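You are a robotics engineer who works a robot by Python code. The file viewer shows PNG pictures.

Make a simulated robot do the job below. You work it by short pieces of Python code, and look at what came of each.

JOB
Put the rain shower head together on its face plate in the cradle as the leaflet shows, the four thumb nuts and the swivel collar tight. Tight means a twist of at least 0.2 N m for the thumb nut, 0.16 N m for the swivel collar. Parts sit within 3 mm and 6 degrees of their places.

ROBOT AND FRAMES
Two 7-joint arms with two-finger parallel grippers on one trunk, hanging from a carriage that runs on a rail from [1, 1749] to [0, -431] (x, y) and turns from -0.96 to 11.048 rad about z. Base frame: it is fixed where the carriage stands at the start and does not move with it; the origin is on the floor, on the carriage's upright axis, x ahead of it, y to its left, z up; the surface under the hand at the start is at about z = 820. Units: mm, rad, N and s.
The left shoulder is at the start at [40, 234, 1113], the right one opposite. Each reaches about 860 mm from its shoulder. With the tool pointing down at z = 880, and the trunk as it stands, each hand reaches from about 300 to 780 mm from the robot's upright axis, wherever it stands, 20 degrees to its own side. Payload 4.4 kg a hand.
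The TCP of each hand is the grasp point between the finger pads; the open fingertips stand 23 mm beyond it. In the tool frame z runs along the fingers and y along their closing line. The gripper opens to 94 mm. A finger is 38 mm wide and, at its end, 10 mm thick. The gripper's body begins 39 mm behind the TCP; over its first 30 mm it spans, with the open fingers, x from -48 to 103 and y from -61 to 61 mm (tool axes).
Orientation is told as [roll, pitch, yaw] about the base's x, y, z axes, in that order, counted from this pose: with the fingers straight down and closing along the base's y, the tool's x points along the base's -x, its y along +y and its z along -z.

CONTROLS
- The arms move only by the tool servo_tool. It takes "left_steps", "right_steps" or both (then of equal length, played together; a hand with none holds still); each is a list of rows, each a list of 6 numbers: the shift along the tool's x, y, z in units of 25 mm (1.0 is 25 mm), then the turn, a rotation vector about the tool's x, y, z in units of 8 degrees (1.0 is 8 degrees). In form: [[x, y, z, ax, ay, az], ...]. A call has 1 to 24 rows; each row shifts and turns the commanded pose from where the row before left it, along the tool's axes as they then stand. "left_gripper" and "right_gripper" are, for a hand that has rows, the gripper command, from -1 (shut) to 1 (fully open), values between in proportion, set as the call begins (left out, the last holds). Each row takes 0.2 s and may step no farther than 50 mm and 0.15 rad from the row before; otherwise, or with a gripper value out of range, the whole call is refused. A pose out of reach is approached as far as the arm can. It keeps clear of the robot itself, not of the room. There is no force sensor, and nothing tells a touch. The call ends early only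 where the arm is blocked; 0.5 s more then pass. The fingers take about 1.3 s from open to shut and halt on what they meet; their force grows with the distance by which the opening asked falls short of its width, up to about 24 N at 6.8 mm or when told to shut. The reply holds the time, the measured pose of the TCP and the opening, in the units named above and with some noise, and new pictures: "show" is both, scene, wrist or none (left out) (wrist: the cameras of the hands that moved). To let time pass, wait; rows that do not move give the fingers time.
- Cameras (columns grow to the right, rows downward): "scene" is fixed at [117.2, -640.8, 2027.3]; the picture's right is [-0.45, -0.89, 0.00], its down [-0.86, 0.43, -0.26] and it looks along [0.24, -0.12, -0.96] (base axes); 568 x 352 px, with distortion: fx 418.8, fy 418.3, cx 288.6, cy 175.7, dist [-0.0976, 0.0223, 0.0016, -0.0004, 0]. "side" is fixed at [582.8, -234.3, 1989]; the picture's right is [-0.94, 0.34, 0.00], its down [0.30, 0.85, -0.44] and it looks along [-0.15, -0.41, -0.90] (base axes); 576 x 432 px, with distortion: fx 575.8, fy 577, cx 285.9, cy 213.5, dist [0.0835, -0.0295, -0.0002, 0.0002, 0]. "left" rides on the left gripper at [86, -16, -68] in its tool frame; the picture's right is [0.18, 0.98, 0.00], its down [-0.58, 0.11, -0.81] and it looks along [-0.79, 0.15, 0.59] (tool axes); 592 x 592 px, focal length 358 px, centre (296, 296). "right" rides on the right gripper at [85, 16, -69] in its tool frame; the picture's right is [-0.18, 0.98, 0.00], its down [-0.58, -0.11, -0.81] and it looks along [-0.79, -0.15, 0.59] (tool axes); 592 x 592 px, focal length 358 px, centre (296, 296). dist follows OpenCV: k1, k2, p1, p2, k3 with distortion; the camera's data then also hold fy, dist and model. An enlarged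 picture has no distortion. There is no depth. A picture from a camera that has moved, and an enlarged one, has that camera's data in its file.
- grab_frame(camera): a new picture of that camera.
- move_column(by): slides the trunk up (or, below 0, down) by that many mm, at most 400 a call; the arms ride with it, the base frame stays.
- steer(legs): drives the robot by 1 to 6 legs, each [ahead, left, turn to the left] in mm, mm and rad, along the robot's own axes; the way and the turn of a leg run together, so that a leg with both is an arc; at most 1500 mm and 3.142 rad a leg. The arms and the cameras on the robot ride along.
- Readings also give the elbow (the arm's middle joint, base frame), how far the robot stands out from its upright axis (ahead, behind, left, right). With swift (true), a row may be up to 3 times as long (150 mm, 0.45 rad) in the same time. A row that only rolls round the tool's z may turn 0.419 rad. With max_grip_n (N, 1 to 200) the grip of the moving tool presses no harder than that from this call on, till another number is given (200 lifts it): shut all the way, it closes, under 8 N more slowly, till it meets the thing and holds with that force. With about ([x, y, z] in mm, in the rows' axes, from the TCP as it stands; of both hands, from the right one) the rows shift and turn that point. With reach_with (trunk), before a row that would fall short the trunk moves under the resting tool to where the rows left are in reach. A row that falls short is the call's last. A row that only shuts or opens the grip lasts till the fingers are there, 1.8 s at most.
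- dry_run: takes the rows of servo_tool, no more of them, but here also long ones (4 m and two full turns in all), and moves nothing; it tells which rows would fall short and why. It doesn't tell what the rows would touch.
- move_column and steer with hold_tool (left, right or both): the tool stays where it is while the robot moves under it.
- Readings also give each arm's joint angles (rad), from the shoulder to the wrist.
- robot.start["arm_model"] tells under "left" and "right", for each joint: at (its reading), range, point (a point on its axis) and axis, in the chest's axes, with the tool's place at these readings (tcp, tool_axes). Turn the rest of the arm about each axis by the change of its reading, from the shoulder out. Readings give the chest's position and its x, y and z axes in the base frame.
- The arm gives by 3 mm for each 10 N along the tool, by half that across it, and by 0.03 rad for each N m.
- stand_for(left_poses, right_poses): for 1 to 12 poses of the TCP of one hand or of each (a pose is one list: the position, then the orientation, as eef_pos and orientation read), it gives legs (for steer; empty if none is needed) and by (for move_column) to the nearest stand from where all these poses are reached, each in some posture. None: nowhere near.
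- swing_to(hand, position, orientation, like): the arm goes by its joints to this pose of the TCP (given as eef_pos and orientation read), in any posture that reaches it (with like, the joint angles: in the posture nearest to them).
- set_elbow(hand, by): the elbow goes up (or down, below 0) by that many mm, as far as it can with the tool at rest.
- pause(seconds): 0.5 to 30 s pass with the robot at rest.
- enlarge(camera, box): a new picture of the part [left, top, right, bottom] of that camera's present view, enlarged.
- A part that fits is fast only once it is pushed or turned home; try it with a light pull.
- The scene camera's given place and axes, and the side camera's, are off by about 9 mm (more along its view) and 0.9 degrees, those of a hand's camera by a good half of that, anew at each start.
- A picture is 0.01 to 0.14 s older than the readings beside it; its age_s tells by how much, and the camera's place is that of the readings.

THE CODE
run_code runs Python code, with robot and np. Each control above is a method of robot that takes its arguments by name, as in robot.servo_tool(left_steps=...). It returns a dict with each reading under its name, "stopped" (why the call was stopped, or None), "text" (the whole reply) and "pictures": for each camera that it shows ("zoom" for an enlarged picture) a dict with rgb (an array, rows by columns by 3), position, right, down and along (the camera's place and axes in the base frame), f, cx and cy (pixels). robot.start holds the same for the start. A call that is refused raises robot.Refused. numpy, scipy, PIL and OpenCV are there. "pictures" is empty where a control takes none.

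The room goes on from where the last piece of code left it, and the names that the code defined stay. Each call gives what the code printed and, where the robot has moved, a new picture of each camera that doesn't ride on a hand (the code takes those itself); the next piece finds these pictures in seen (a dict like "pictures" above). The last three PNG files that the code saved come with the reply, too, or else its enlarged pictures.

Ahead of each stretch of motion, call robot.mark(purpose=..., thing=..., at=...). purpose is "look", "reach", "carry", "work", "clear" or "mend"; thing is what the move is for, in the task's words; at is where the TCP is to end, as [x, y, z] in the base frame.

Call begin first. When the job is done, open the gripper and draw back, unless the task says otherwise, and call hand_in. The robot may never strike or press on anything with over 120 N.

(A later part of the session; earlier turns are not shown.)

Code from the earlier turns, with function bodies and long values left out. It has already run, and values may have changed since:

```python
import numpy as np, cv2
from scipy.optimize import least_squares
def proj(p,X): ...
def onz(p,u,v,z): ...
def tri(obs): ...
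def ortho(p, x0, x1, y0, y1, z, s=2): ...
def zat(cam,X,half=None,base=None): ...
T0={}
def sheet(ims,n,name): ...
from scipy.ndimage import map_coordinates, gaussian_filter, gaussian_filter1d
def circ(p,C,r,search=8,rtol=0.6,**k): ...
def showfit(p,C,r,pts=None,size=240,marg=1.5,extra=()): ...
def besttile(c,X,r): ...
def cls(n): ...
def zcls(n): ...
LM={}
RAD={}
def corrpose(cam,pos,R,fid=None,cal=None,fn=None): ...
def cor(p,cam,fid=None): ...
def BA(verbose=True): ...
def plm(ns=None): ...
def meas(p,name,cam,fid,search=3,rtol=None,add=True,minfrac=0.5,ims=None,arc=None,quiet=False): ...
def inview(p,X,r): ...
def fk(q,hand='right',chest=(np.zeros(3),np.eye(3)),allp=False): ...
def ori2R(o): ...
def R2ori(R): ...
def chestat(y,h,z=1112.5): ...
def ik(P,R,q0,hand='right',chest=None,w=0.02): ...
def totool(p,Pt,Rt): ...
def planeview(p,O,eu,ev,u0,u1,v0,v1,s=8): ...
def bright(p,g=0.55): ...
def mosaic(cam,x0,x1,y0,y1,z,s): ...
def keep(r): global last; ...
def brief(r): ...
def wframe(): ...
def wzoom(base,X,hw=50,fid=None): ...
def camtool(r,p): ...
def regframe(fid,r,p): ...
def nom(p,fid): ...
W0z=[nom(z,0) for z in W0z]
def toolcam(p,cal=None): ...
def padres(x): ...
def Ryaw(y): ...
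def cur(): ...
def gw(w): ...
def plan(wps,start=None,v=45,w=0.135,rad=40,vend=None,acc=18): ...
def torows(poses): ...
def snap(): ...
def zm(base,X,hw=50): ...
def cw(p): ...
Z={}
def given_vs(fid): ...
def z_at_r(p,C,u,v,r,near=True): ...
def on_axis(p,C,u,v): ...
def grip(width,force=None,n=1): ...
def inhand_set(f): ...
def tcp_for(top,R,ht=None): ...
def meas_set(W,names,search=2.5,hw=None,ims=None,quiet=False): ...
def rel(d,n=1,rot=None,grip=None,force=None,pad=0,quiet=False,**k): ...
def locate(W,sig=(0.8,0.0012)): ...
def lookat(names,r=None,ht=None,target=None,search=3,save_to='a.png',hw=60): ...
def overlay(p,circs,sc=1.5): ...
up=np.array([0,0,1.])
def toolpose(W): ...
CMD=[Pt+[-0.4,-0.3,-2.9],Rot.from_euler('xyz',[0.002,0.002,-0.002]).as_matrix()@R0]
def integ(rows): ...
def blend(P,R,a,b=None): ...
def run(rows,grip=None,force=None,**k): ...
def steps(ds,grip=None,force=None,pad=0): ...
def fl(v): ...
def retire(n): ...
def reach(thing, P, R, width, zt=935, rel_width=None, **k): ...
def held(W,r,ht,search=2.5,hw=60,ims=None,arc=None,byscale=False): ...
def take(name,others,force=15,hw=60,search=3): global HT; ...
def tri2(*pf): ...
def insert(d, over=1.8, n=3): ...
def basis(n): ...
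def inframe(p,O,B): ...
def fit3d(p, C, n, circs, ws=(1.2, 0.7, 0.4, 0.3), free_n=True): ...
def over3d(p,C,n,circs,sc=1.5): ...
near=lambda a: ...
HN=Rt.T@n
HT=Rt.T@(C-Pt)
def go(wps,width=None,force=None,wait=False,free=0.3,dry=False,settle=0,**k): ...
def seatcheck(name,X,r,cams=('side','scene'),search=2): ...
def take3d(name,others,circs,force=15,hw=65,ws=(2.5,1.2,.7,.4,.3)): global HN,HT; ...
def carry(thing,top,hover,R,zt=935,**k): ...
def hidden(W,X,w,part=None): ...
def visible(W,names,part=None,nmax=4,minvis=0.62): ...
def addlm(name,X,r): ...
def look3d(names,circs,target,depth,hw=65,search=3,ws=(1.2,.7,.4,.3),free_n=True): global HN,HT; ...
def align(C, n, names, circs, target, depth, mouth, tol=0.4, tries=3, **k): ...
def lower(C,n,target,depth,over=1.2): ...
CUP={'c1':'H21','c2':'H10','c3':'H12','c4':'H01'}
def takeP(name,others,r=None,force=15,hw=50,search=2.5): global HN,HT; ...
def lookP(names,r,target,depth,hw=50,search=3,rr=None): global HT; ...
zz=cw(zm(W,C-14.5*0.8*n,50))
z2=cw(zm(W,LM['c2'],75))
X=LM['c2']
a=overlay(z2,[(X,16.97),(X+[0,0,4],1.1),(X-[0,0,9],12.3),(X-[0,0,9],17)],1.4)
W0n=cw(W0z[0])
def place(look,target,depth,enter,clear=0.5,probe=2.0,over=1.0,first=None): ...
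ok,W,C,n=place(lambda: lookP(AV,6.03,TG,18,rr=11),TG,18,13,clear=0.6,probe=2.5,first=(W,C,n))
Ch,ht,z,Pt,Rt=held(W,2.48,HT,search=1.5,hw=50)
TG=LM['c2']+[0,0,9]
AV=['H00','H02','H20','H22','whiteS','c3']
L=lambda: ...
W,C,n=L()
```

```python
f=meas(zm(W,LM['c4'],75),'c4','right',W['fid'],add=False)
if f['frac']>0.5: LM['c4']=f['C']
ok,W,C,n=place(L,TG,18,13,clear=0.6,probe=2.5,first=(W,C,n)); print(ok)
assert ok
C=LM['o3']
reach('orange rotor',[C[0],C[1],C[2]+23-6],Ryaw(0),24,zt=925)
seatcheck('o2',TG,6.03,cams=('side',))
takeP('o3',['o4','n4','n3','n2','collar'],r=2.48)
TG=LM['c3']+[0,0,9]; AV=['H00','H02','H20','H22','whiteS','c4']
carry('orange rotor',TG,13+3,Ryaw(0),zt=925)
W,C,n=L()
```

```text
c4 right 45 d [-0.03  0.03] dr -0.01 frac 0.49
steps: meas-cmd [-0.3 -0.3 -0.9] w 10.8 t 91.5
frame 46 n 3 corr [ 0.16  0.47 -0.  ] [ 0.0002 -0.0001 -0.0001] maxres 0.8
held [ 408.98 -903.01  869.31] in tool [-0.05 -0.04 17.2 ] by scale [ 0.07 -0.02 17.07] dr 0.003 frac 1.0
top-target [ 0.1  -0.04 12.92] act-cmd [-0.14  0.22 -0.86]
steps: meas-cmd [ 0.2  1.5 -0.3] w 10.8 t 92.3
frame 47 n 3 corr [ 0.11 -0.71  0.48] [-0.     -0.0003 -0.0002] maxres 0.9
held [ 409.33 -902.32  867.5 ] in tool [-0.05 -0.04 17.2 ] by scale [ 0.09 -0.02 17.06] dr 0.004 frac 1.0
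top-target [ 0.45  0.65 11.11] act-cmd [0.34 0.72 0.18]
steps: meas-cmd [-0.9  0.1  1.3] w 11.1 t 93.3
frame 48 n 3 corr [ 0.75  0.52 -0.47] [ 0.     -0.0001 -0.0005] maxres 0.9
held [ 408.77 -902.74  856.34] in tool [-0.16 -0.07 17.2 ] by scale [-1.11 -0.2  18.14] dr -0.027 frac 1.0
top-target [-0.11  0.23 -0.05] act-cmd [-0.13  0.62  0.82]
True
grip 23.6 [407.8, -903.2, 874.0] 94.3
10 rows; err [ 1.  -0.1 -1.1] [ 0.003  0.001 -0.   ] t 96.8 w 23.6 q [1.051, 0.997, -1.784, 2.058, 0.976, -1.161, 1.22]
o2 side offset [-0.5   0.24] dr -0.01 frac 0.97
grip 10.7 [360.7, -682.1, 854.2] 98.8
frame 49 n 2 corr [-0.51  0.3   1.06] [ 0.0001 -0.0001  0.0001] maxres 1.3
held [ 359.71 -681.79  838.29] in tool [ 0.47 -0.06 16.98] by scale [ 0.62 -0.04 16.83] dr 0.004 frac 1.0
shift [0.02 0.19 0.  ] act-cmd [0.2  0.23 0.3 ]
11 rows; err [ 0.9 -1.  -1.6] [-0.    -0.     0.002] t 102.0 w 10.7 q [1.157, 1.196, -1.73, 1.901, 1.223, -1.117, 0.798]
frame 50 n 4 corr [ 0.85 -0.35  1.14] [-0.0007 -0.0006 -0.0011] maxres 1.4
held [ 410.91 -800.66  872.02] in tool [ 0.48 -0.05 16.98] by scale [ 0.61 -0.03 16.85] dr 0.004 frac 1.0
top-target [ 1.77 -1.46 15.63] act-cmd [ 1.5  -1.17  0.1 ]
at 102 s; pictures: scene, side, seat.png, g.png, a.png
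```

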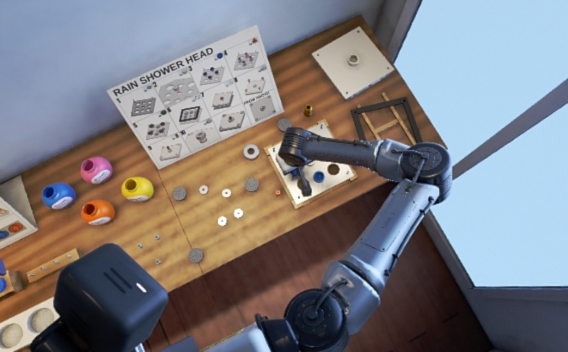

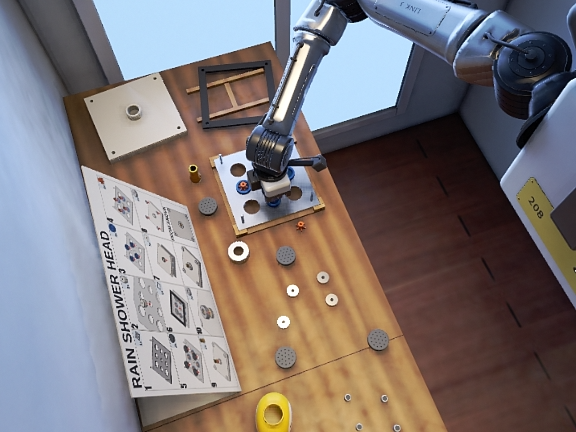

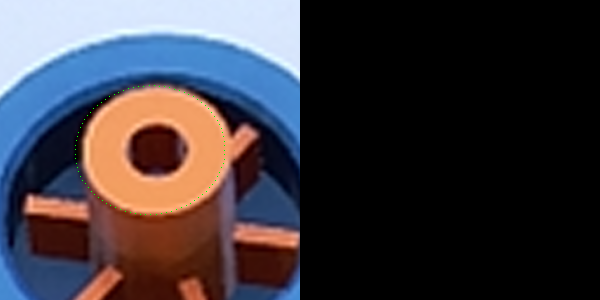

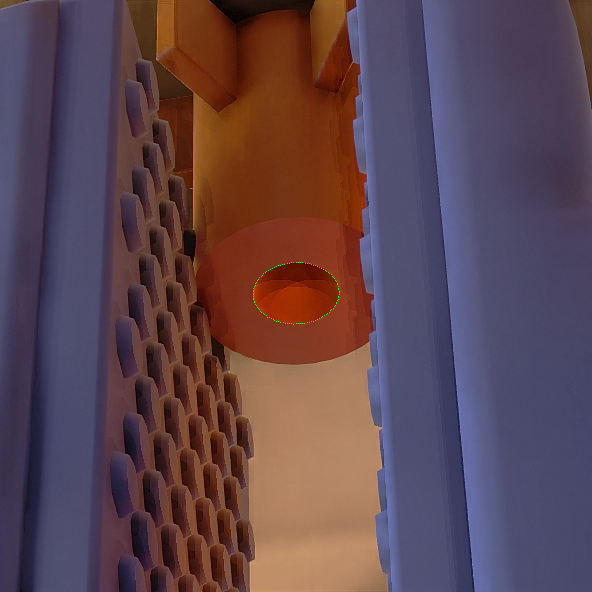

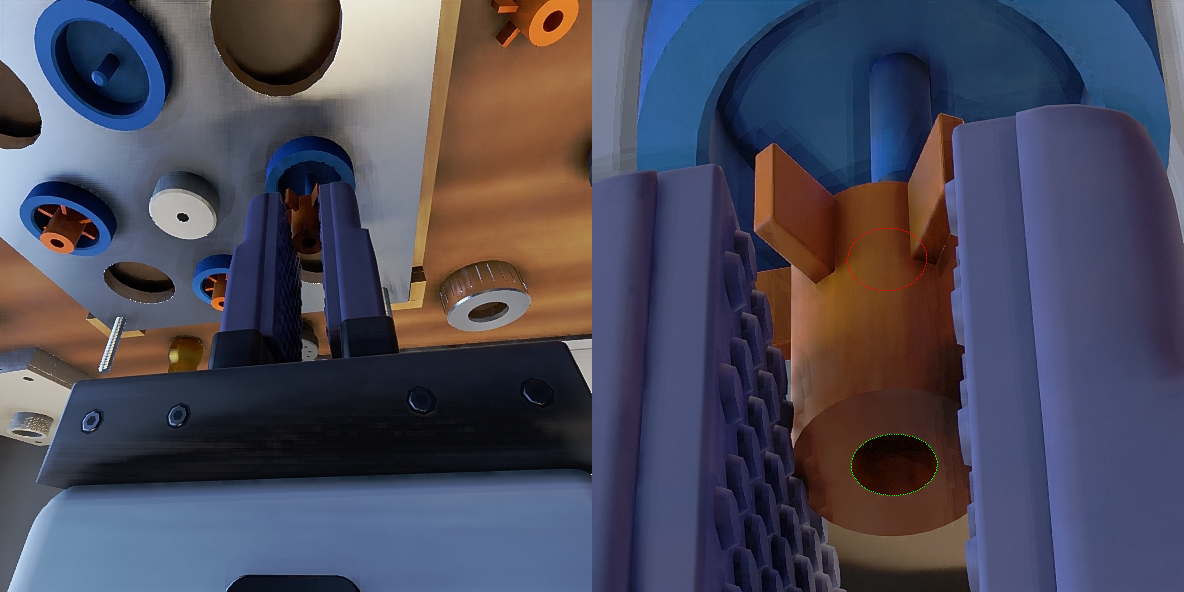

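```python
ok,W,C,n=place(L,TG,18,13,clear=0.6,probe=2.5,first=(W,C,n)); print(ok)
assert ok
C=LM['o4']
reach('orange rotor',[C[0],C[1]+0.5,C[2]+23-5.2],Ryaw(0),21,zt=920)
seatcheck('o3',TG,6.03,cams=('side',))
takeP('o4',['H02','H00','H22','n4','n2','collar'],r=2.48)
TG=LM['c4']+[0,0,9]; AV=['H00','H02','H20','H22','whiteS']
carry('orange rotor',TG,13+3,Ryaw(0),zt=925)
W,C,n=L()
```

```text
steps: meas-cmd [-1.  -0.6  0.5] w 10.7 t 103.1
frame 51 n 4 corr [0.08 0.5  0.04] [-0.0002 -0.0001 -0.0006] maxres 0.9
held [ 407.61 -798.81  871.08] in tool [ 0.48 -0.04 16.98] by scale [ 0.51 -0.04 16.95] dr 0.001 frac 1.0
top-target [-1.53  0.39 14.68] act-cmd [-0.9  -0.16  0.52]
steps: meas-cmd [-0.5  0.  -0.1] w 10.7 t 104.2
frame 52 n 4 corr [0.62 0.45 0.68] [-0.0008 -0.0006 -0.0006] maxres 0.9
held [ 409.69 -798.68  870.96] in tool [ 0.48 -0.04 16.98] by scale [ 0.41 -0.05 17.04] dr -0.002 frac 1.0
top-target [ 0.56  0.52 14.57] act-cmd [0.12 0.36 0.63]
steps: meas-cmd [-0.7 -0.  -0.8] w 10.8 t 105.3
frame 53 n 4 corr [0.34 0.92 0.43] [-0.0006 -0.0008 -0.0011] maxres 1.2
held [ 408.97 -798.49  866.33] in tool [ 0.4  -0.06 16.98] by scale [-0.72 -0.22 18.1 ] dr -0.032 frac 1.0
top-target [-0.17  0.71  9.94] act-cmd [-0.31  0.76 -0.24]
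steps: meas-cmd [-0.4  1.2  1. ] w 10.8 t 106.2
frame 54 n 4 corr [-0.55  0.35  0.05] [-0.0003  0.0001 -0.0009] maxres 0.8
held [ 408.41 -798.13  856.37] in tool [ 0.42 -0.08 16.98] by scale [-0.55 -0.21 17.94] dr -0.027 frac 1.0
top-target [-0.73  1.06 -0.02] act-cmd [-0.95  1.45  1.01]
True
grip 20.6 [408.2, -797.2, 872.0] 107.2
7 rows; err [ 0.1  0.8 -2.2] [-0.     0.002  0.002] t 109.1 w 20.6 q [1.047, 1.08, -1.745, 2.016, 1.033, -1.131, 1.079]
o3 side offset [-0.91  1.09] dr 0.0 frac 0.99
grip 11.2 [371.8, -723.8, 854.1] 110.0
frame 55 n 1 corr [-0.48 -0.49  0.23] [-0.0001  0.0001 -0.0002] maxres 0.6
held [ 371.8  -724.43  838.29] in tool [-0.52 -0.11 16.04] by scale [-0.17 -0.07 15.7 ] dr 0.01 frac 0.99
shift [-0.03  0.47 -0.  ] act-cmd [-0.54 -0.15 -1.1 ]
11 rows; err [0.6 1.1 1.5] [-0.     0.002  0.002] t 112.3 w 11.1 q [1.089, 1.372, -1.719, 1.981, 1.199, -1.052, 0.714]
frame 56 n 3 corr [-0.17 -0.57  0.16] [ 0.     -0.0008 -0.0008] maxres 0.7
held [ 358.17 -850.74  874.09] in tool [-0.51 -0.1  16.04] by scale [-0.17 -0.05 15.7 ] dr 0.01 frac 1.0
top-target [ 0.44  0.49 17.7 ] act-cmd [0.29 0.14 1.26]
at 112 s; pictures: scene, side, seat.png, g.png, a.png
```

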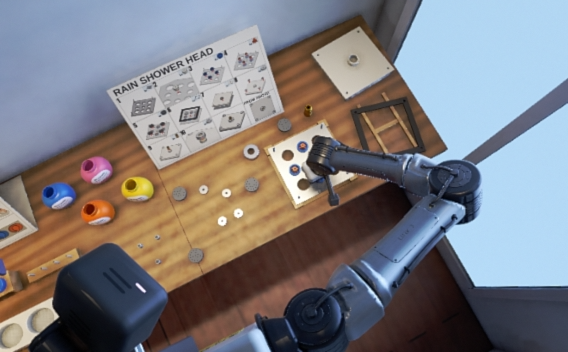

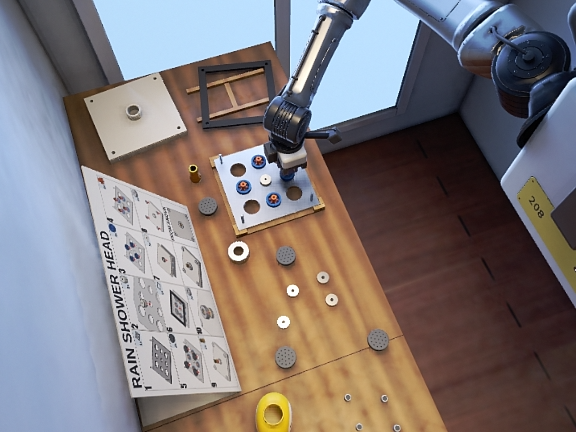

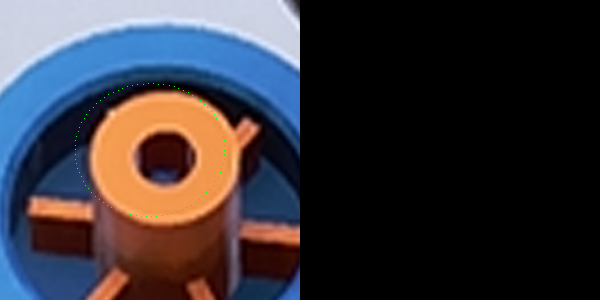

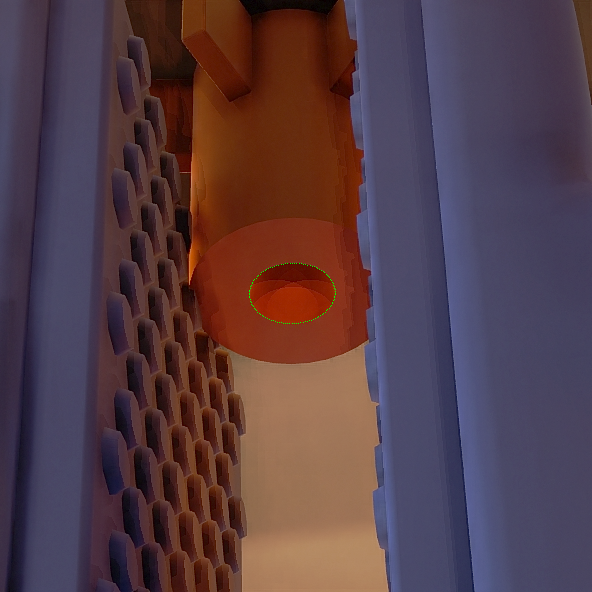

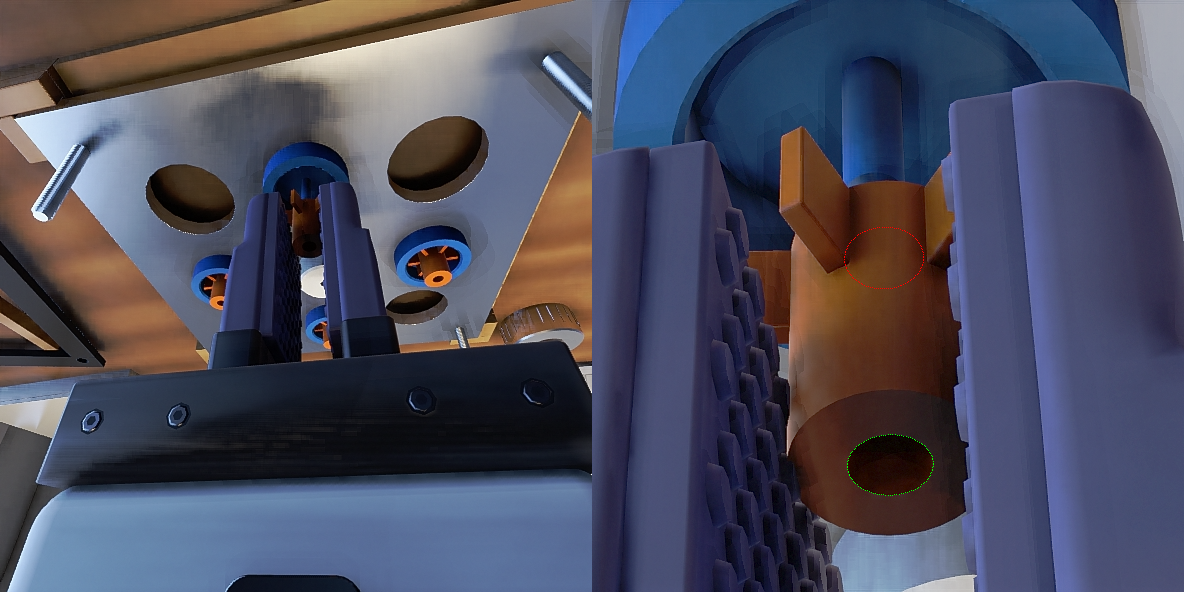

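```python
def place(look,target,depth,enter,clear=0.5,probe=2.0,over=1.0,first=None,gain=0.7):
    W,C,n=first or look(); blend(*toolpose(W),0.6,0.3)
    err=lambda: (target-(C-depth*n))[:2]
    for i in range(3):
        e=err(); h=C[2]-target[2]
        if (np.linalg.norm(e)<clear+0.15*i and h<enter+3.5): break
        dz=min(enter+1.2-h,0.) if h>enter+0.5 else enter+1.0-h; e=e*gain
        steps([[e[0],e[1],dz*0.5],[e[0],e[1],dz]] if dz<-2 else [[e[0],e[1],dz]],pad=2)
        W,C,n=look(); blend(*toolpose(W),0.5,0.3)
    e=err()*0.6; dz=enter-probe-(C[2]-target[2])
    steps([[e[0],e[1],dz*0.3],[e[0],e[1],dz]],pad=1); aim=enter-probe
    W,C,n=look()
    for i in range(3):
        if C[2]-target[2]<enter-probe+1.2: break
        e=err(); e=e+0.4*e/np.linalg.norm(e); print('held up, shift',e.round(2))
        steps([[e[0],e[1],-0.3]],pad=2); aim-=0.3
        W,C,n=look()
    else:
        if C[2]-target[2]>=enter-probe+1.2: return False,W,C,n
    e=err()*0.5; dz=-(0.5*(C[2]-target[2])+0.5*aim)-over
    steps([[e[0],e[1],dz*t] for t in ((0.5,1) if dz>-8 else (0.25,0.65,1))],pad=1)
    W,C,n=look()
    return abs(C[2]-target[2])<1.0,W,C,n
ok,W,C,n=place(L,TG,18,13,clear=0.6,probe=2.5,first=(W,C,n)); print(ok)
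assert ok
def clearance(h,yaw,off,w):
    c=LM[h][:2]; ex=np.array([np.cos(yaw),np.sin(yaw)]); ey=np.array([-ex[1],ex[0]]); out=[]
    obs=[(LM[k][:2],17.2) for k in CUP]+[(LM['H11'][:2],13.5)]+[(LM['H11'][:2]+[a*80,b*80],3) for a in(-1,1) for b in(-1,1)]
    for o,r in obs:
        u,v=(o-c)@ex-off,abs((o-c)@ey)
        out.append(np.hypot(max(abs(u)-19,0),max(21-v,v-(w/2+11),0))-r)
    return round(min(out),1)
for h,yaw,off in(('H22',.785,8),('H00',.785,-8),('H20',-.785,8),('H02',-.785,-8)): print(h,clearance(h,yaw,off,52))
C=LM['g2']; R=Ryaw(-.785); ex=np.array([.707,-.707,0])
reach('grey spray disc',C+8*ex+[0,0,17.3],R,55,zt=925,rel_width=24,settle=2)
seatcheck('o4',TG,6.03,cams=('side',))
W=snap(); meas_set(W,visible(W,['g2','n2','n4','n3','collar','H02','H22'])); locate(W); Zg=cw(zm(W,LM['g2']-[0,0,5],80))
print(toolpose(W)[0]-CMD[0]); sheet([W['rgb'],overlay(Zg,[(LM['g2'],20.2),(LM['g2']-[0,0,.8],21),(LM['g2']-[0,0,9],21),(LM['g2']-[0,0,16.5],18)],1)],2,'a.png')
```

```text
steps: meas-cmd [-0.  -0.3  0.1] w 11.1 t 113.2
frame 57 n 3 corr [0.29 0.42 0.77] [ 0.0002 -0.001  -0.0004] maxres 1.0
held [ 358.05 -851.01  871.01] in tool [-0.51 -0.11 16.04] by scale [-0.26 -0.07 15.79] dr 0.007 frac 1.0
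top-target [ 0.32  0.22 14.62] act-cmd [0.31 0.13 0.92]
steps: meas-cmd [ 0.3 -0.3 -0.4] w 11.1 t 113.9
frame 58 n 3 corr [-0.07  0.1   0.46] [ 0.0002 -0.0009 -0.0008] maxres 0.7
held [ 357.98 -851.46  866.59] in tool [-0.51 -0.11 16.04] by scale [-0.33 -0.08 15.86] dr 0.005 frac 1.0
top-target [ 0.25 -0.23 10.2 ] act-cmd [ 0.29 -0.25  0.16]
steps: meas-cmd [-1.5 -0.7  1.3] w 11.1 t 114.8
frame 59 n 2 corr [ 0.62  0.53 -0.16] [ 0.0005 -0.0001 -0.0004] maxres 0.8
held [ 356.75 -851.25  856.21] in tool [-0.56 -0.09 16.04] by scale [-0.58 -0.09 16.06] dr -0.001 frac 1.0
top-target [-0.98 -0.02 -0.18] act-cmd [-0.84 -0.18  1.13]
True
H22 5.7
H00 5.5
H20 5.2
H02 6.0
grip 24.1 [356.2, -852.0, 870.4] 115.8
14 rows; err [ 0.7 -2.2 -1.6] [-0.001  0.001 -0.003] t 118.7 w 54.9 q [1.072, 0.894, -1.679, 1.859, 1.103, -1.203, 1.859]
o4 side hidden
g2 right 60 d [1.01 0.11] dr 0.03 frac 1.0
H02 right 60 d [1.75 0.79] dr -0.15 frac 0.71
frame 60 n 2 corr [-1.29  0.4   0.65] [ 0.0003 -0.     -0.0015] maxres 1.6
[-0.892  -1.176  -0.4925]
at 119 s; pictures: scene, side, seat.png, a.png
```

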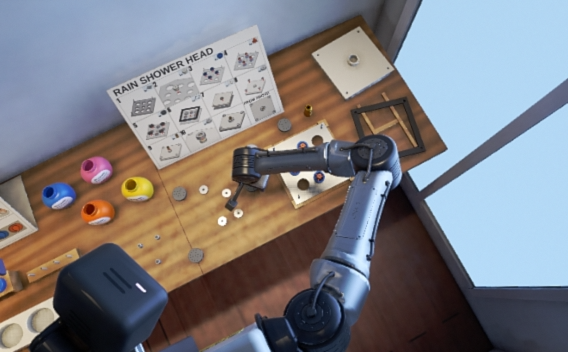

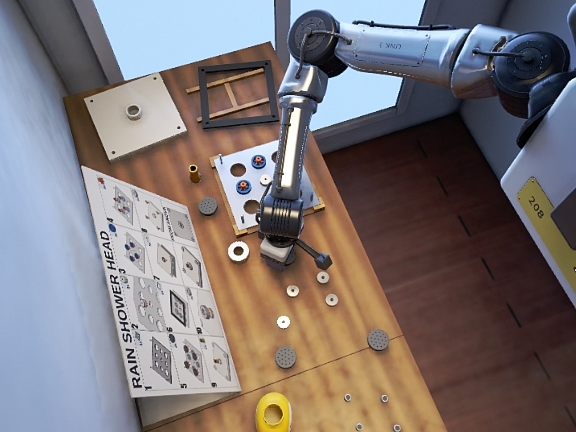

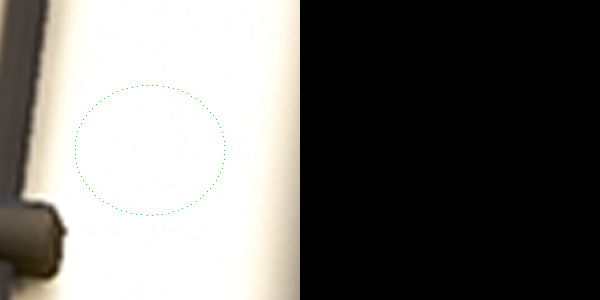

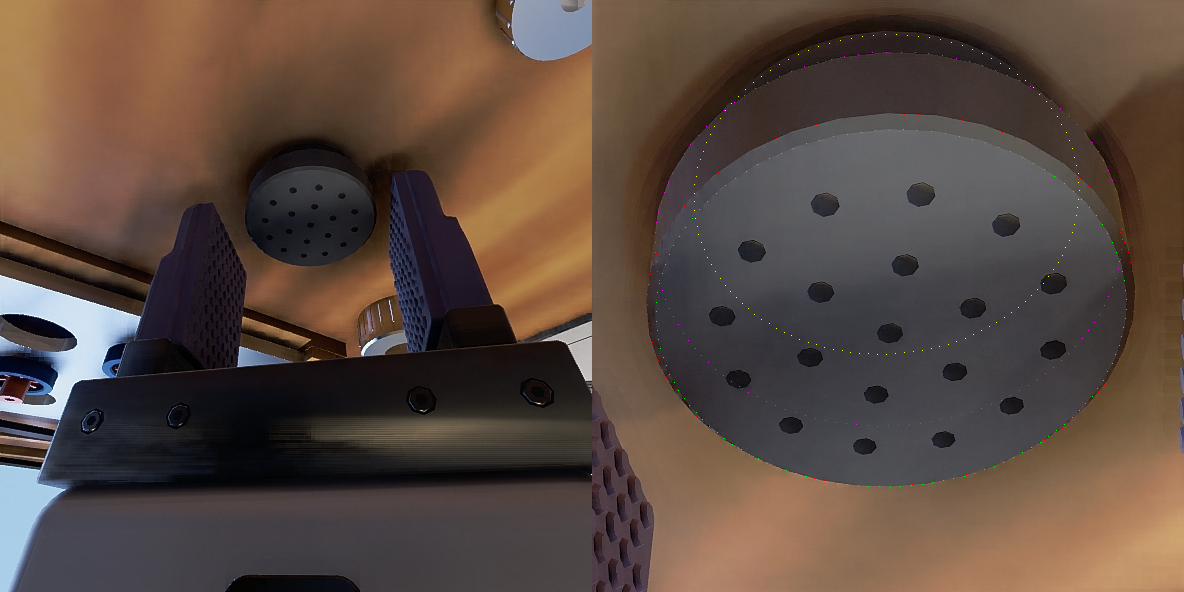

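```python
def greyfit(p,C):
    s=10; h=19.0; o=ortho(p,C[0]-h,C[0]+h,C[1]-h,C[1]+h,C[2],s).astype(np.float32).mean(2)
    bg=cv2.medianBlur(np.clip(o,0,255).astype(np.uint8),51).astype(np.float32); d=cv2.GaussianBlur(1-(o+2)/(bg+2),(0,0),2)
    m=(d>0.45*np.percentile(d,98)).astype(np.uint8); N,lab,st,ce=cv2.connectedComponentsWithStats(m)
    pts=np.array([[C[0]+h-(ce[i,1]+.5)/s,C[1]+h-(ce[i,0]+.5)/s] for i in range(1,N) if 150<st[i,4]<650 and max(st[i,2:4])<32])
    c=pts[np.argmin(np.linalg.norm(pts-C[:2],axis=1))]; r=np.linalg.norm(pts-c,axis=1); ring=pts[(r>13)&(r<17)]
    f=least_squares(lambda q: np.r_[np.linalg.norm(ring-q[:2],axis=1)-q[2],q[:2]-c],[*c,14.7],loss='soft_l1',f_scale=0.05)
    return np.array([*f.x[:2],C[2]]),f.x[2],len(ring),f.fun.std()
rr=[]
for g in('g1','g2','g3','g4'):
    for c in('side','scene'):
        o=greyfit(cor(T0[g][c],c),LM[g]); rr.append(o[1]); print(g,c,(o[0]-LM[g]).round(2),o[1:])
GR=np.median(rr); print(greyfit(Zg,LM['g2']))
def heldG(W,ht):
    Pt,Rt=toolpose(W); X=Pt+Rt@ht; z=cw(zm(W,X-[0,0,5],80)); C,r,k,sd=greyfit(z,X); C,r,k,sd=greyfit(z,C)
    Cs=z['position']+(C-z['position'])*GR/r; print('grey in tool',(Rt.T@(Cs-Pt)).round(2),'ring',k,round(sd,3))
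    return Cs,Rt.T@(Cs-Pt),z,Pt,Rt
def takeG(name,others):
    global HT,HN
    grip(None,20); W=snap(); v=visible(W,others)
    if v: meas_set(W,v,quiet=True,search=3.5); locate(W)
    Pt,Rt=toolpose(W); t=Rt.T@(LM[name]-Pt); t[1]=0
    Ch,HT,z,Pt,Rt=heldG(W,t); HN=Rt.T@[0,0,1.]; print('shift',(Ch-LM[name]).round(2),'act-cmd',(Pt-CMD[0]).round(2)); retire(name)
    Pt=Pt+[0,0,LM[name][2]-Ch[2]]; blend(Pt,Rt,0.6,0.3)
def lookG(names,target):
    global HT
    W=snap(); part=([HT[0]-21,-21,HT[2]],[HT[0]+21,21,HT[2]+17])
    meas_set(W,visible(W,names,part,nmax=5,minvis=0.55),search=2.5,quiet=True); locate(W)
    C,HT,z,Pt,Rt=heldG(W,HT); n=Rt@HN; print('top-target',(C-target).round(2),'act-cmd',(Pt-CMD[0]).round(2))
    sheet([W['rgb'],overlay(z,[(C,20.2),(C-17*n,18),(target-[0,0,9],18.4)],1)],2,'a.png'); return W,C,n
takeG('g2',['H02','n2','collar'])
TG=LM['H20']+[0,0,9]
carry('grey spray disc',TG,11+2.5,Ryaw(-.785),zt=935)
W,C,n=lookG(['H00','H02','H22','whiteS'],TG)
```

```text
g1 side [-0.05  0.02  0.  ] (np.float64(14.483247511232317), 12, np.float64(0.00935639255874648))
g1 scene [-0.08  0.07  0.  ] (np.float64(14.490335873565202), 12, np.float64(0.015921121936682246))
g2 side [-0.1   0.07  0.  ] (np.float64(14.477856847254033), 12, np.float64(0.01233677412197287))
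g2 scene [-0.01  0.02  0.  ] (np.float64(14.483324487314414), 12, np.float64(0.017346696136320134))
g3 side [-0.09  0.13  0.  ] (np.float64(14.491912500946244), 12, np.float64(0.016512650337928765))
g3 scene [-0.   -0.06  0.  ] (np.float64(14.489532235659428), 12, np.float64(0.014953635217666707))
g4 side [-0.06  0.01  0.  ] (np.float64(14.480953003647901), 12, np.float64(0.00911030392249123))
g4 scene [-0.13  0.1   0.  ] (np.float64(14.489731292225484), 12, np.float64(0.018421266869204776))
(array([ 427.6251, -666.6494,  840.3008]), np.float64(14.538830008641842), 12, np.float64(0.020081076507886538))
grip 40.5 [434.1, -673.0, 857.0] 119.9
frame 61 n 1 corr [-1.35 -0.4   0.01] [-0.0001  0.0002 -0.0005] maxres 1.7
grey in tool [ 8.89 -0.11 16.11] ring 12 0.029
shift [-1.25 -0.56  0.58] act-cmd [-0.8  -0.45 -0.11]
14 rows; err [ 0.6  0.6 -0.8] [-0.002 -0.001 -0.003] t 122.8 w 40.5 q [1.115, 1.187, -1.634, 1.529, 1.405, -1.082, 1.178]
frame 62 n 0 corr [0. 0. 0.] [0. 0. 0.] maxres 0.0
grey in tool [ 8.85 -0.11 16.2 ] ring 12 0.036
top-target [ 0.7   0.59 12.6 ] act-cmd [ 0.45  0.44 -0.56]
at 123 s; pictures: scene, side, a.png
```

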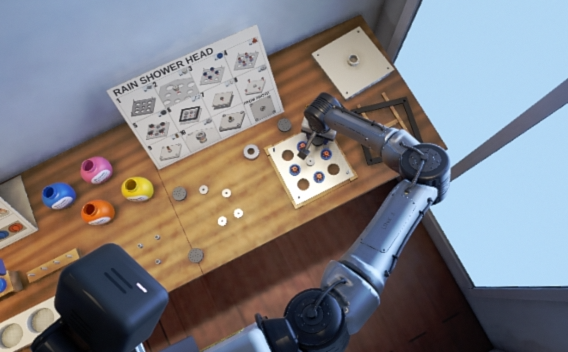

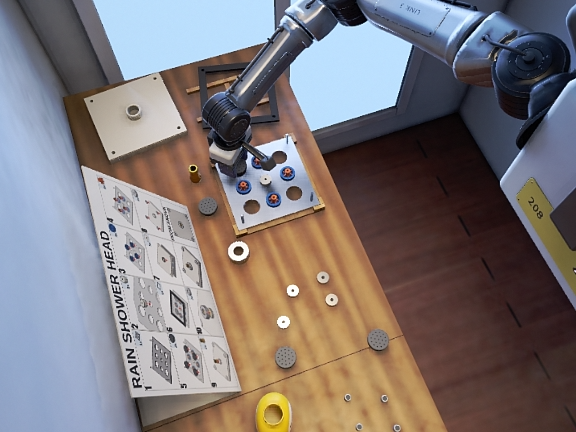

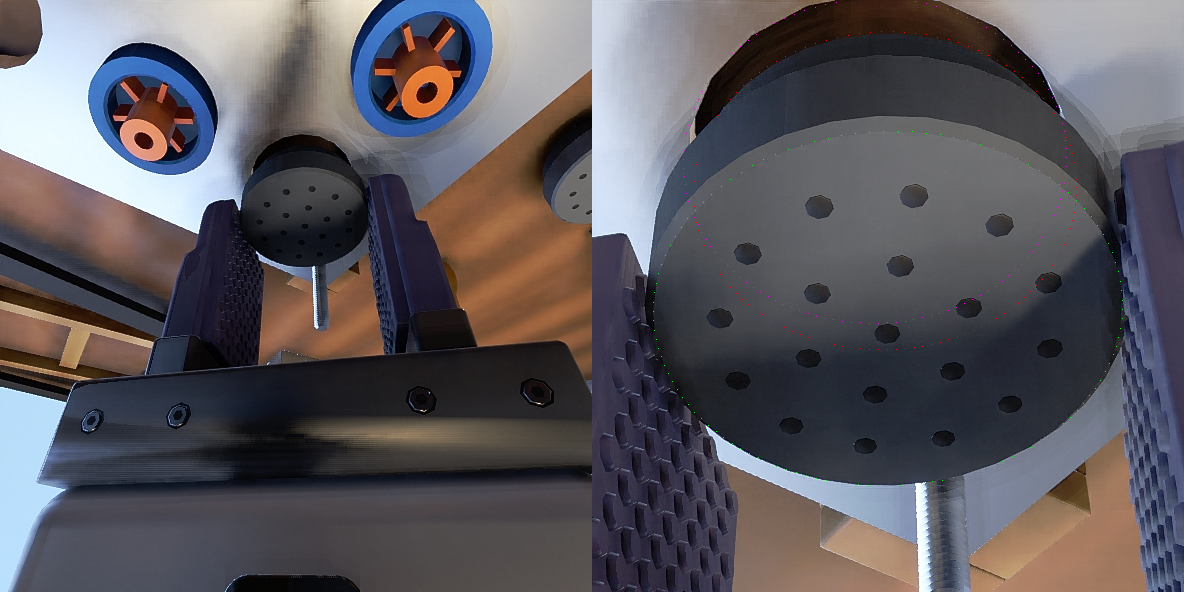

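```python
def refix(name,cams=('side','scene'),minfrac=0.6):
    got=[]
    for cam in cams:
        f=meas(zat(cam,LM[name]),name,cam,0,search=1.5,add=False)
        if f and f['frac']>minfrac and abs(f['r']-RAD[cls(name)])<0.12: got.append(f['C'])
    if got: LM[name]=np.mean(got,0)
    print(name,(LM[name]-LM[CUP[name]]).round(2) if name in CUP else LM[name])
for c in CUP: refix(c)
AV=['H00','H02','H22','whiteS','c1','c2','c3','c4']
L=lambda: lookG(AV,TG)
W,C,n=L()
f=circ(cw(zm(W,LM['H20'],80)),LM['H20'],18.4,search=0,arc=lambda a: np.cos(a-2.356)>0.5); print(f and (f['C']-LM['H20'],f['r'],f['frac']))
```

```text
c1 side 0 d [ 0.21 -0.02] dr -0.01 frac 0.96
c1 scene 0 d [ 0.05 -0.1 ] dr -0.06 frac 0.69
c1 [ 0.55 -0.41  9.  ]
c2 side 0 d [-0.05  0.48] dr -0.04 frac 0.6
c2 scene 0 d [-1.22  1.33] dr 0.88 frac 0.53
c2 [-0.18 -0.13  9.  ]
c3 side 0 d [-0.45  0.93] dr -0.02 frac 0.97
c3 scene 0 d [-1.41  1.41] dr 0.68 frac 0.72
c3 [-0.37  0.68  9.  ]
c4 side 0 d [-0.64  0.32] dr -0.04 frac 0.96
c4 scene 0 d [-1.61  0.94] dr 0.67 frac 0.67
c4 [-0.04 -0.03  9.  ]
frame 63 n 2 corr [-0.17  0.18  1.37] [-0.0005  0.0005  0.0016] maxres 1.7
grey in tool [ 8.84 -0.11 16.21] ring 12 0.038
top-target [ 0.6   0.79 13.96] act-cmd [0.36 0.67 0.82]
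(array([0.3124, 0.1051, 0.    ]), np.float64(18.238452224894854), np.float64(0.3194444444444444))
at 123 s; pictures: a.png
```

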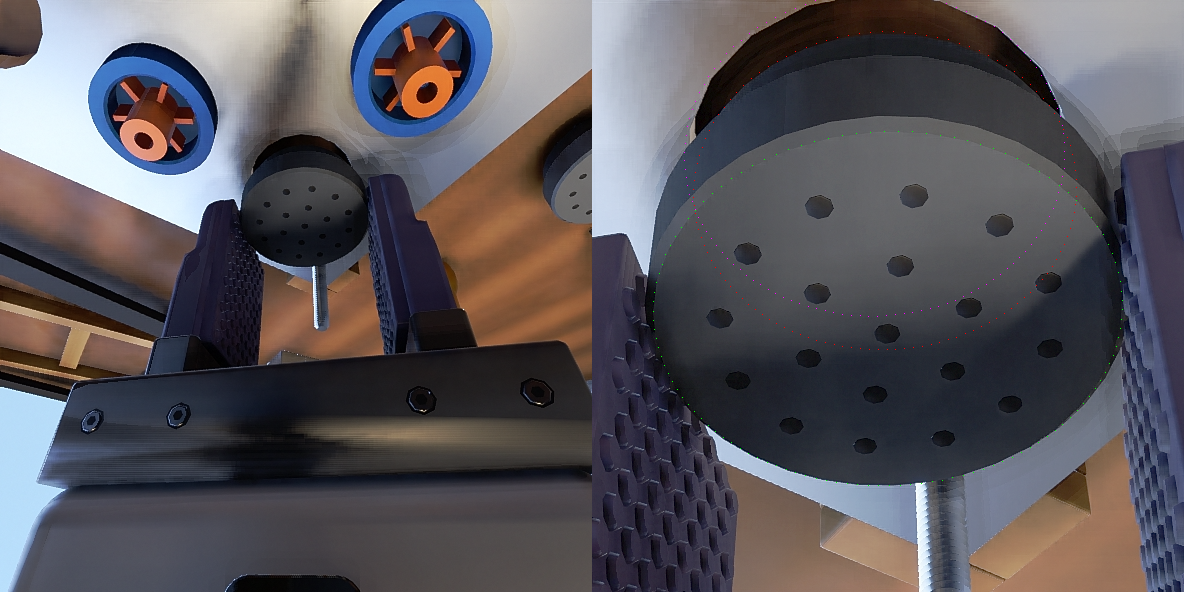

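```python
LM['c2']=LM['c2']+[-0.05,0.45,0]
W,C,n=L()
ok,W,C,n=place(L,TG,17,8,clear=0.55,first=(W,C,n)); print(ok)
```

```text
frame 64 n 2 corr [-0.13  0.27  1.1 ] [ 0.0001 -0.0001 -0.0003] maxres 1.4
grey in tool [ 8.85 -0.11 16.21] ring 12 0.037
top-target [ 0.56  0.84 13.69] act-cmd [0.3  0.7  0.54]
steps: meas-cmd [-0.  -0.1  0.3] w 40.5 t 123.7
frame 65 n 2 corr [ 0.22 -0.13 -0.07] [-0.0001  0.0001  0.0004] maxres 0.6
grey in tool [ 8.85 -0.12 16.2 ] ring 12 0.033
top-target [ 0.24 -0.23  9.23] act-cmd [ 0.2  -0.2   0.24]
steps: meas-cmd [-0.3  0.1 -0.5] w 40.5 t 124.6
frame 66 n 2 corr [ 0.12 -0.37  0.78] [-0.0002 -0.      0.0002] maxres 1.0
grey in tool [ 8.86 -0.1  16.19] ring 12 0.034
top-target [-0.16 -0.26  6.19] act-cmd [-0.17 -0.29  0.3 ]
steps: meas-cmd [ 0.6 -0.1  2.2] w 40.5 t 125.4
frame 67 n 2 corr [-0.16 -0.23 -1.08] [-0.      0.0002  0.0004] maxres 1.4
grey in tool [ 8.81 -0.13 16.25] ring 12 0.034
top-target [ 0.56 -0.14 -0.13] act-cmd [ 0.48 -0.27  1.11]
True
at 125 s; pictures: scene, side, a.png
```

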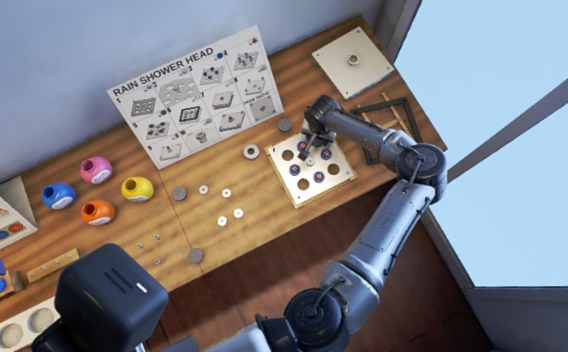

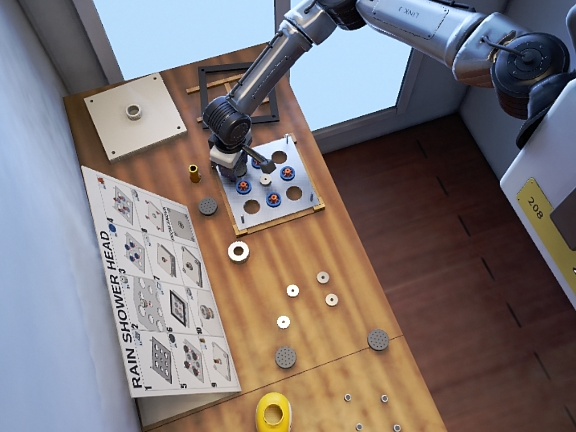

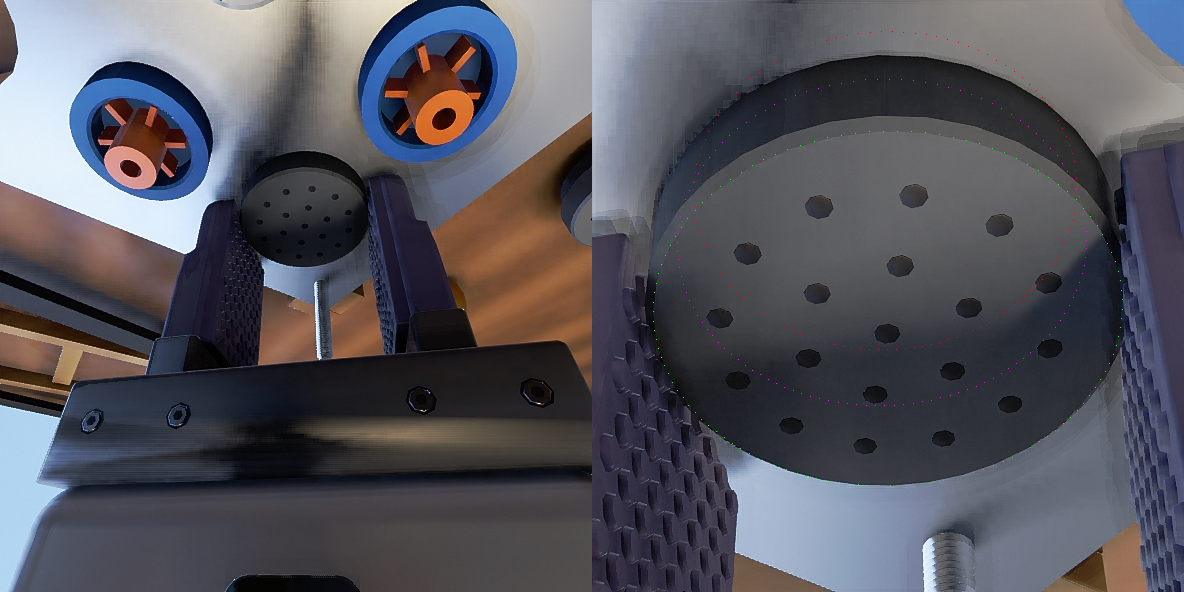

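```python
def exv(y): return np.array([np.cos(y),np.sin(y),0])
C=LM['g3']
reach('grey spray disc',C+8*exv(0)+[0,0,17.5],Ryaw(0),55,zt=930,rel_width=51)
takeG('g3',['H22','collar','swivel'])
TG=LM['H22']+[0,0,9]; AV=['H00','H02','whiteS','c1','c2','c3','c4']
carry('grey spray disc',TG,11+2.5,Ryaw(.785),zt=940)
W,C,n=L()
```

```text
grip 51.4 [466.0, -906.9, 864.5] 126.5
12 rows; err [0.7 2.6 0.1] [0.002 0.003 0.004] t 129.4 w 55.3 q [1.161, 0.883, -1.641, 1.243, 1.44, -1.126, 0.391]
grip 40.5 [559.2, -833.7, 857.9] 130.5
frame 68 n 1 corr [-0.39 -0.81 -0.41] [-0.      0.0001 -0.0002] maxres 1.0
grey in tool [ 8.11  0.02 17.12] ring 12 0.025
shift [0.2  1.48 0.08] act-cmd [ 0.17  0.69 -0.35]
15 rows; err [-0.1 -0.9  1.9] [-0.     0.003  0.002] t 133.6 w 40.5 q [1.157, 1.075, -1.693, 1.714, 1.286, -1.129, -0.072]
frame 69 n 2 corr [-0.5   0.39 -0.35] [ 0.0002  0.0002 -0.0001] maxres 0.6
grey in tool [ 8.16  0.03 17.03] ring 12 0.029
top-target [-0.7  -0.54 15.13] act-cmd [-0.59 -0.23  0.96]
at 134 s; pictures: scene, side, a.png
```

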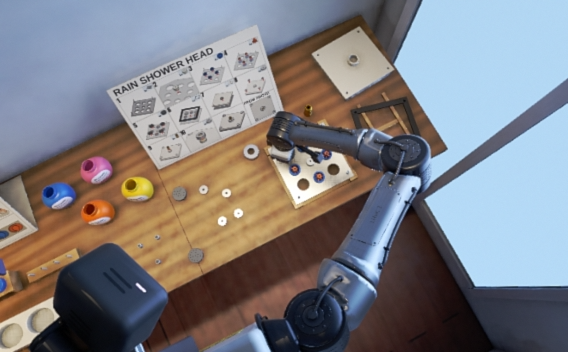

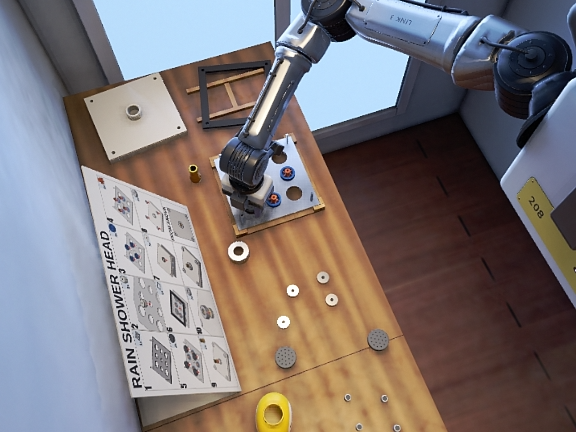

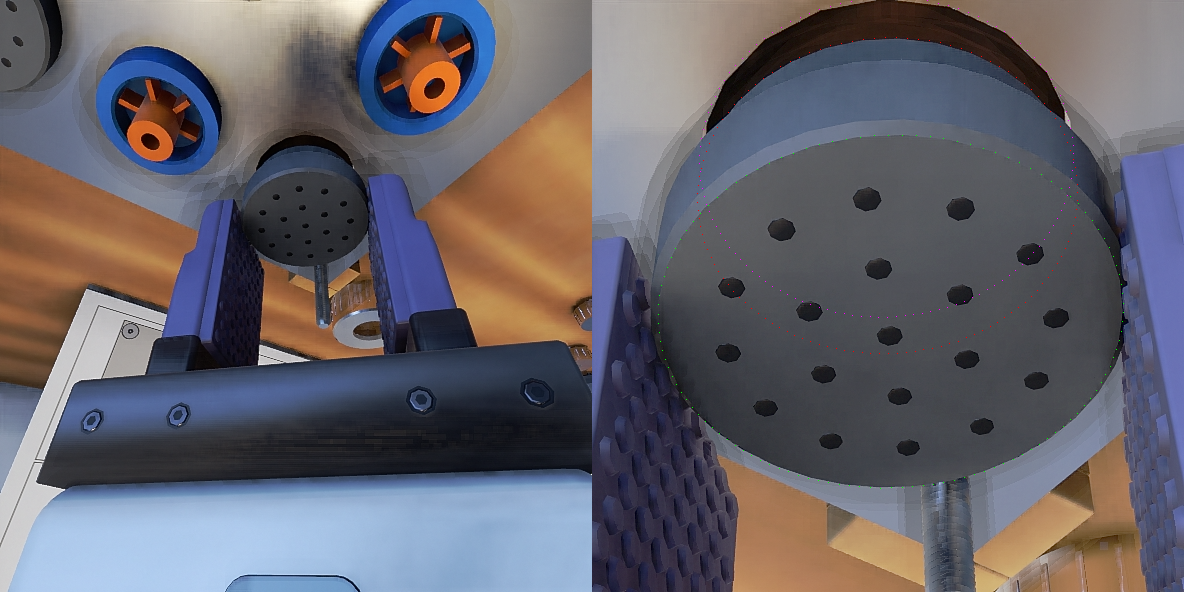

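```python
ok,W,C,n=place(L,TG,17,8,clear=0.55,first=(W,C,n)); print(ok)
cs,cc=cor(seen['side'],'side'),cor(seen['scene'],'scene')
print(tri([(cs,272,414),(cc,131.5,183.5)]))
print(onz(cs,255,412,860),onz(cs,291,412,860),onz(cs,272,392,860))
```

```text
steps: meas-cmd [-0.8 -1.2 -0.2] w 40.5 t 134.5
frame 70 n 2 corr [0.12 0.43 0.7 ] [ 0.     -0.0002  0.0004] maxres 0.9
grey in tool [ 8.17  0.03 17.04] ring 12 0.027
top-target [-0.68 -0.86  9.31] act-cmd [-0.7  -0.78  0.49]
steps: meas-cmd [ 0.1 -1.2 -1. ] w 40.5 t 135.2
frame 71 n 2 corr [-0.48  1.41  0.74] [ 0.0006  0.0004 -0.0008] maxres 1.8
grey in tool [ 8.16  0.03 17.05] ring 12 0.027
top-target [-0.24  0.26  8.73] act-cmd [-0.41  0.16 -0.21]
steps: meas-cmd [0.2 0.1 0.6] w 40.5 t 135.9
frame 72 n 2 corr [-0.53  0.06  0.45] [ 0.0002  0.0003 -0.0006] maxres 0.7
grey in tool [ 8.15  0.03 17.06] ring 12 0.032
top-target [-0.21  0.12  7.11] act-cmd [-0.29  0.09  1.01]
steps: meas-cmd [0.3 0.  0.5] w 40.5 t 136.7
frame 73 n 2 corr [-0.39  0.33  1.  ] [ 0.0003  0.0002 -0.0006] maxres 1.2
grey in tool [ 8.13  0.02 17.09] ring 12 0.021
top-target [0.18 0.28 0.04] act-cmd [-0.06  0.34  1.52]
True
(array([ 561.9866, -368.2323,  916.1208]), [np.float64(1.436115489086982), np.float64(1.4361154890868406)])
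[ 588.1524 -387.9463  860.    ] [ 525.9497 -365.4438  860.    ] [ 547.3092 -410.3291  860.    ]
at 137 s; pictures: scene, side, a.png
```

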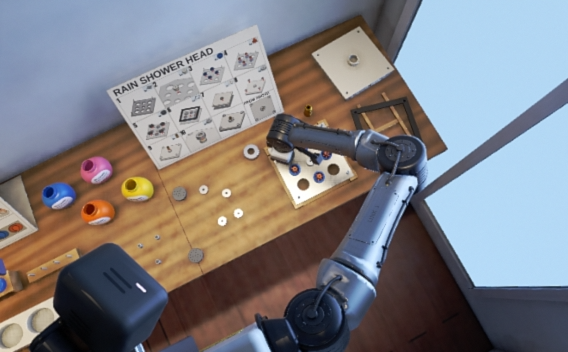

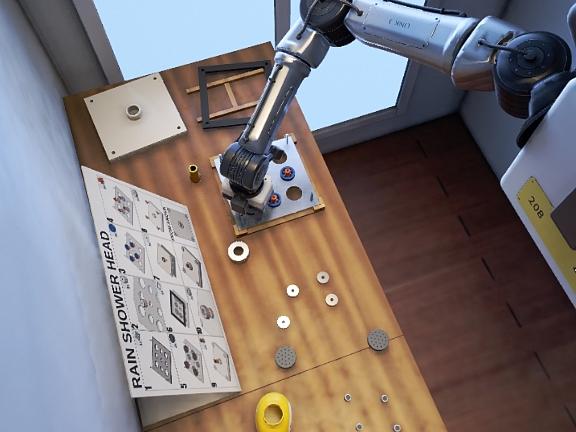

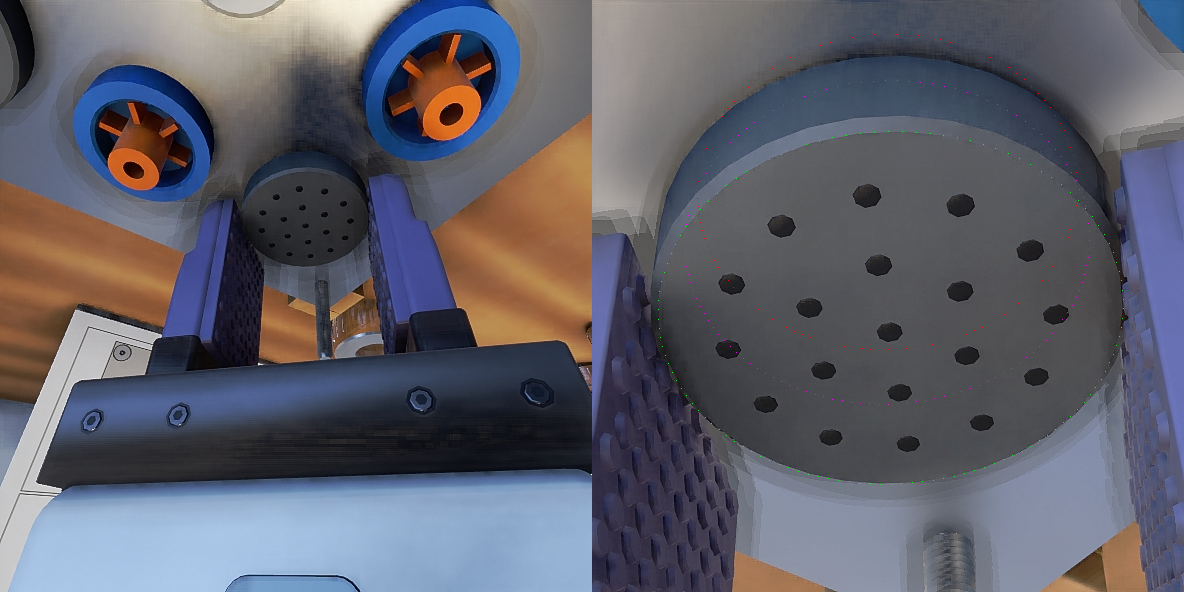

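```python
def edgepts(p,X,Nn,w=1.0,thr=10,mask=None):
    mmpx=np.linalg.norm(X-p['position'],axis=1).mean()/p['f']; step=0.05; ss=np.arange(-w,w+1e-6,step)
    P=X[:,None]+ss[None,:,None]*Nn[:,None]; uv=proj(p,P); H,Wd=p['rgb'].shape[:2]
    ok=((uv[...,0]>2)&(uv[...,0]<Wd-2)&(uv[...,1]>2)&(uv[...,1]<H-2)).all(1)&((X-p['position'])@p['along']>0)
    if mask is not None: ok&=mask
    uv=np.nan_to_num(np.clip(uv,-10,2000))
    im=cv2.remap(p['rgb'].astype(np.float32),(uv[...,0]-.5).astype(np.float32),(uv[...,1]-.5).astype(np.float32),cv2.INTER_LINEAR)
    g=np.linalg.norm(gaussian_filter1d(im,max(0.08,0.6*mmpx)/step,axis=1,order=1),axis=2)/step
    j=g.argmax(1); ok&=(j>0)&(j<len(ss)-1)&(g.max(1)>thr)
    return ok,uv[np.arange(len(X)),j],ss[j]
PC=LM['H11'].copy(); v=(LM['H21']-LM['H01'])[:2]; v2=(LM['H12']-LM['H10'])[:2]
PA=0.5*(np.arctan2(v[1],v[0])+np.arctan2(v2[1],v2[0])-np.pi/2); print('plate yaw',PA)
PX=exv(PA); PY=exv(PA+np.pi/2)
def sqedges(C,yaw,h,n=40,m=4):
    X=[];Nn=[]
    for k in range(4):
        a=exv(yaw+k*np.pi/2); b=exv(yaw+(k+1)*np.pi/2); t=np.linspace(-h+m,h-m,n); X.append(C+h*a+t[:,None]*b); Nn.append(np.tile(a,(n,1)))
    return np.vstack(X),np.vstack(Nn)
X,Nn=sqedges(PC,PA,95)
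for cam in('side','scene'):
    acc=[[] for _ in range(4)]
    for k in('pA','pB','pC','pD'):
        ok,uv,s_=edgepts(cor(T0[k][cam],cam),X,Nn,w=1.2)
        for e in range(4): acc[e]+=list(s_[e*40:(e+1)*40][ok[e*40:(e+1)*40]])
    print(cam,[(round(np.median(a),2),round(np.std(a),2),len(a)) for a in acc])
ims=[]; RAD['st']=2.1
for nm,(a,b),k in (('stA',(1,1),'pA'),('stB',(1,-1),'pB'),('stC',(-1,1),'pC'),('stD',(-1,-1),'pD')):
    X0=PC+80*a*PX+80*b*PY+[0,0,37.5]; pf=[]
    for cam in('side','scene'):
        p=cor(T0[k][cam],cam); f=circ(p,X0,2.0,search=1.5,rtol=.3,w=.5); pf.append((p,f)); ims.append(showfit(p,f['C'],f['r'],size=160,marg=3))
    Y,e=tri2(*pf); LM[nm]=Y; print(nm,((Y-PC)@np.stack([PX,PY,up],1)).round(2),np.round(e,2),[round(f['r'],2) for _,f in pf])
sheet(ims,8,'a.png')
```

```text
plate yaw -3.547028186179357e-05
side [(np.float64(-0.2), np.float64(0.04), 59), (np.float64(-0.05), np.float64(0.06), 65), (np.float64(-0.1), np.float64(0.04), 60), (np.float64(-0.2), np.float64(0.09), 68)]
scene [(np.float64(-0.25), np.float64(0.07), 69), (np.float64(0.0), np.float64(0.05), 77), (np.float64(0.0), np.float64(0.1), 70), (np.float64(-0.1), np.float64(0.07), 80)]
stA [79.87 79.99 35.74] [0.03 0.03] [np.float64(1.95), np.float64(1.88)]
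stB [ 79.88 -79.86  35.83] [0.11 0.11] [np.float64(2.02), np.float64(1.83)]
stC [-80.03  79.98  35.63] [0.05 0.05] [np.float64(1.92), np.float64(1.98)]
stD [-79.94 -79.79  36.04] [0.02 0.02] [np.float64(2.02), np.float64(1.94)]
at 137 s; pictures: a.png
```

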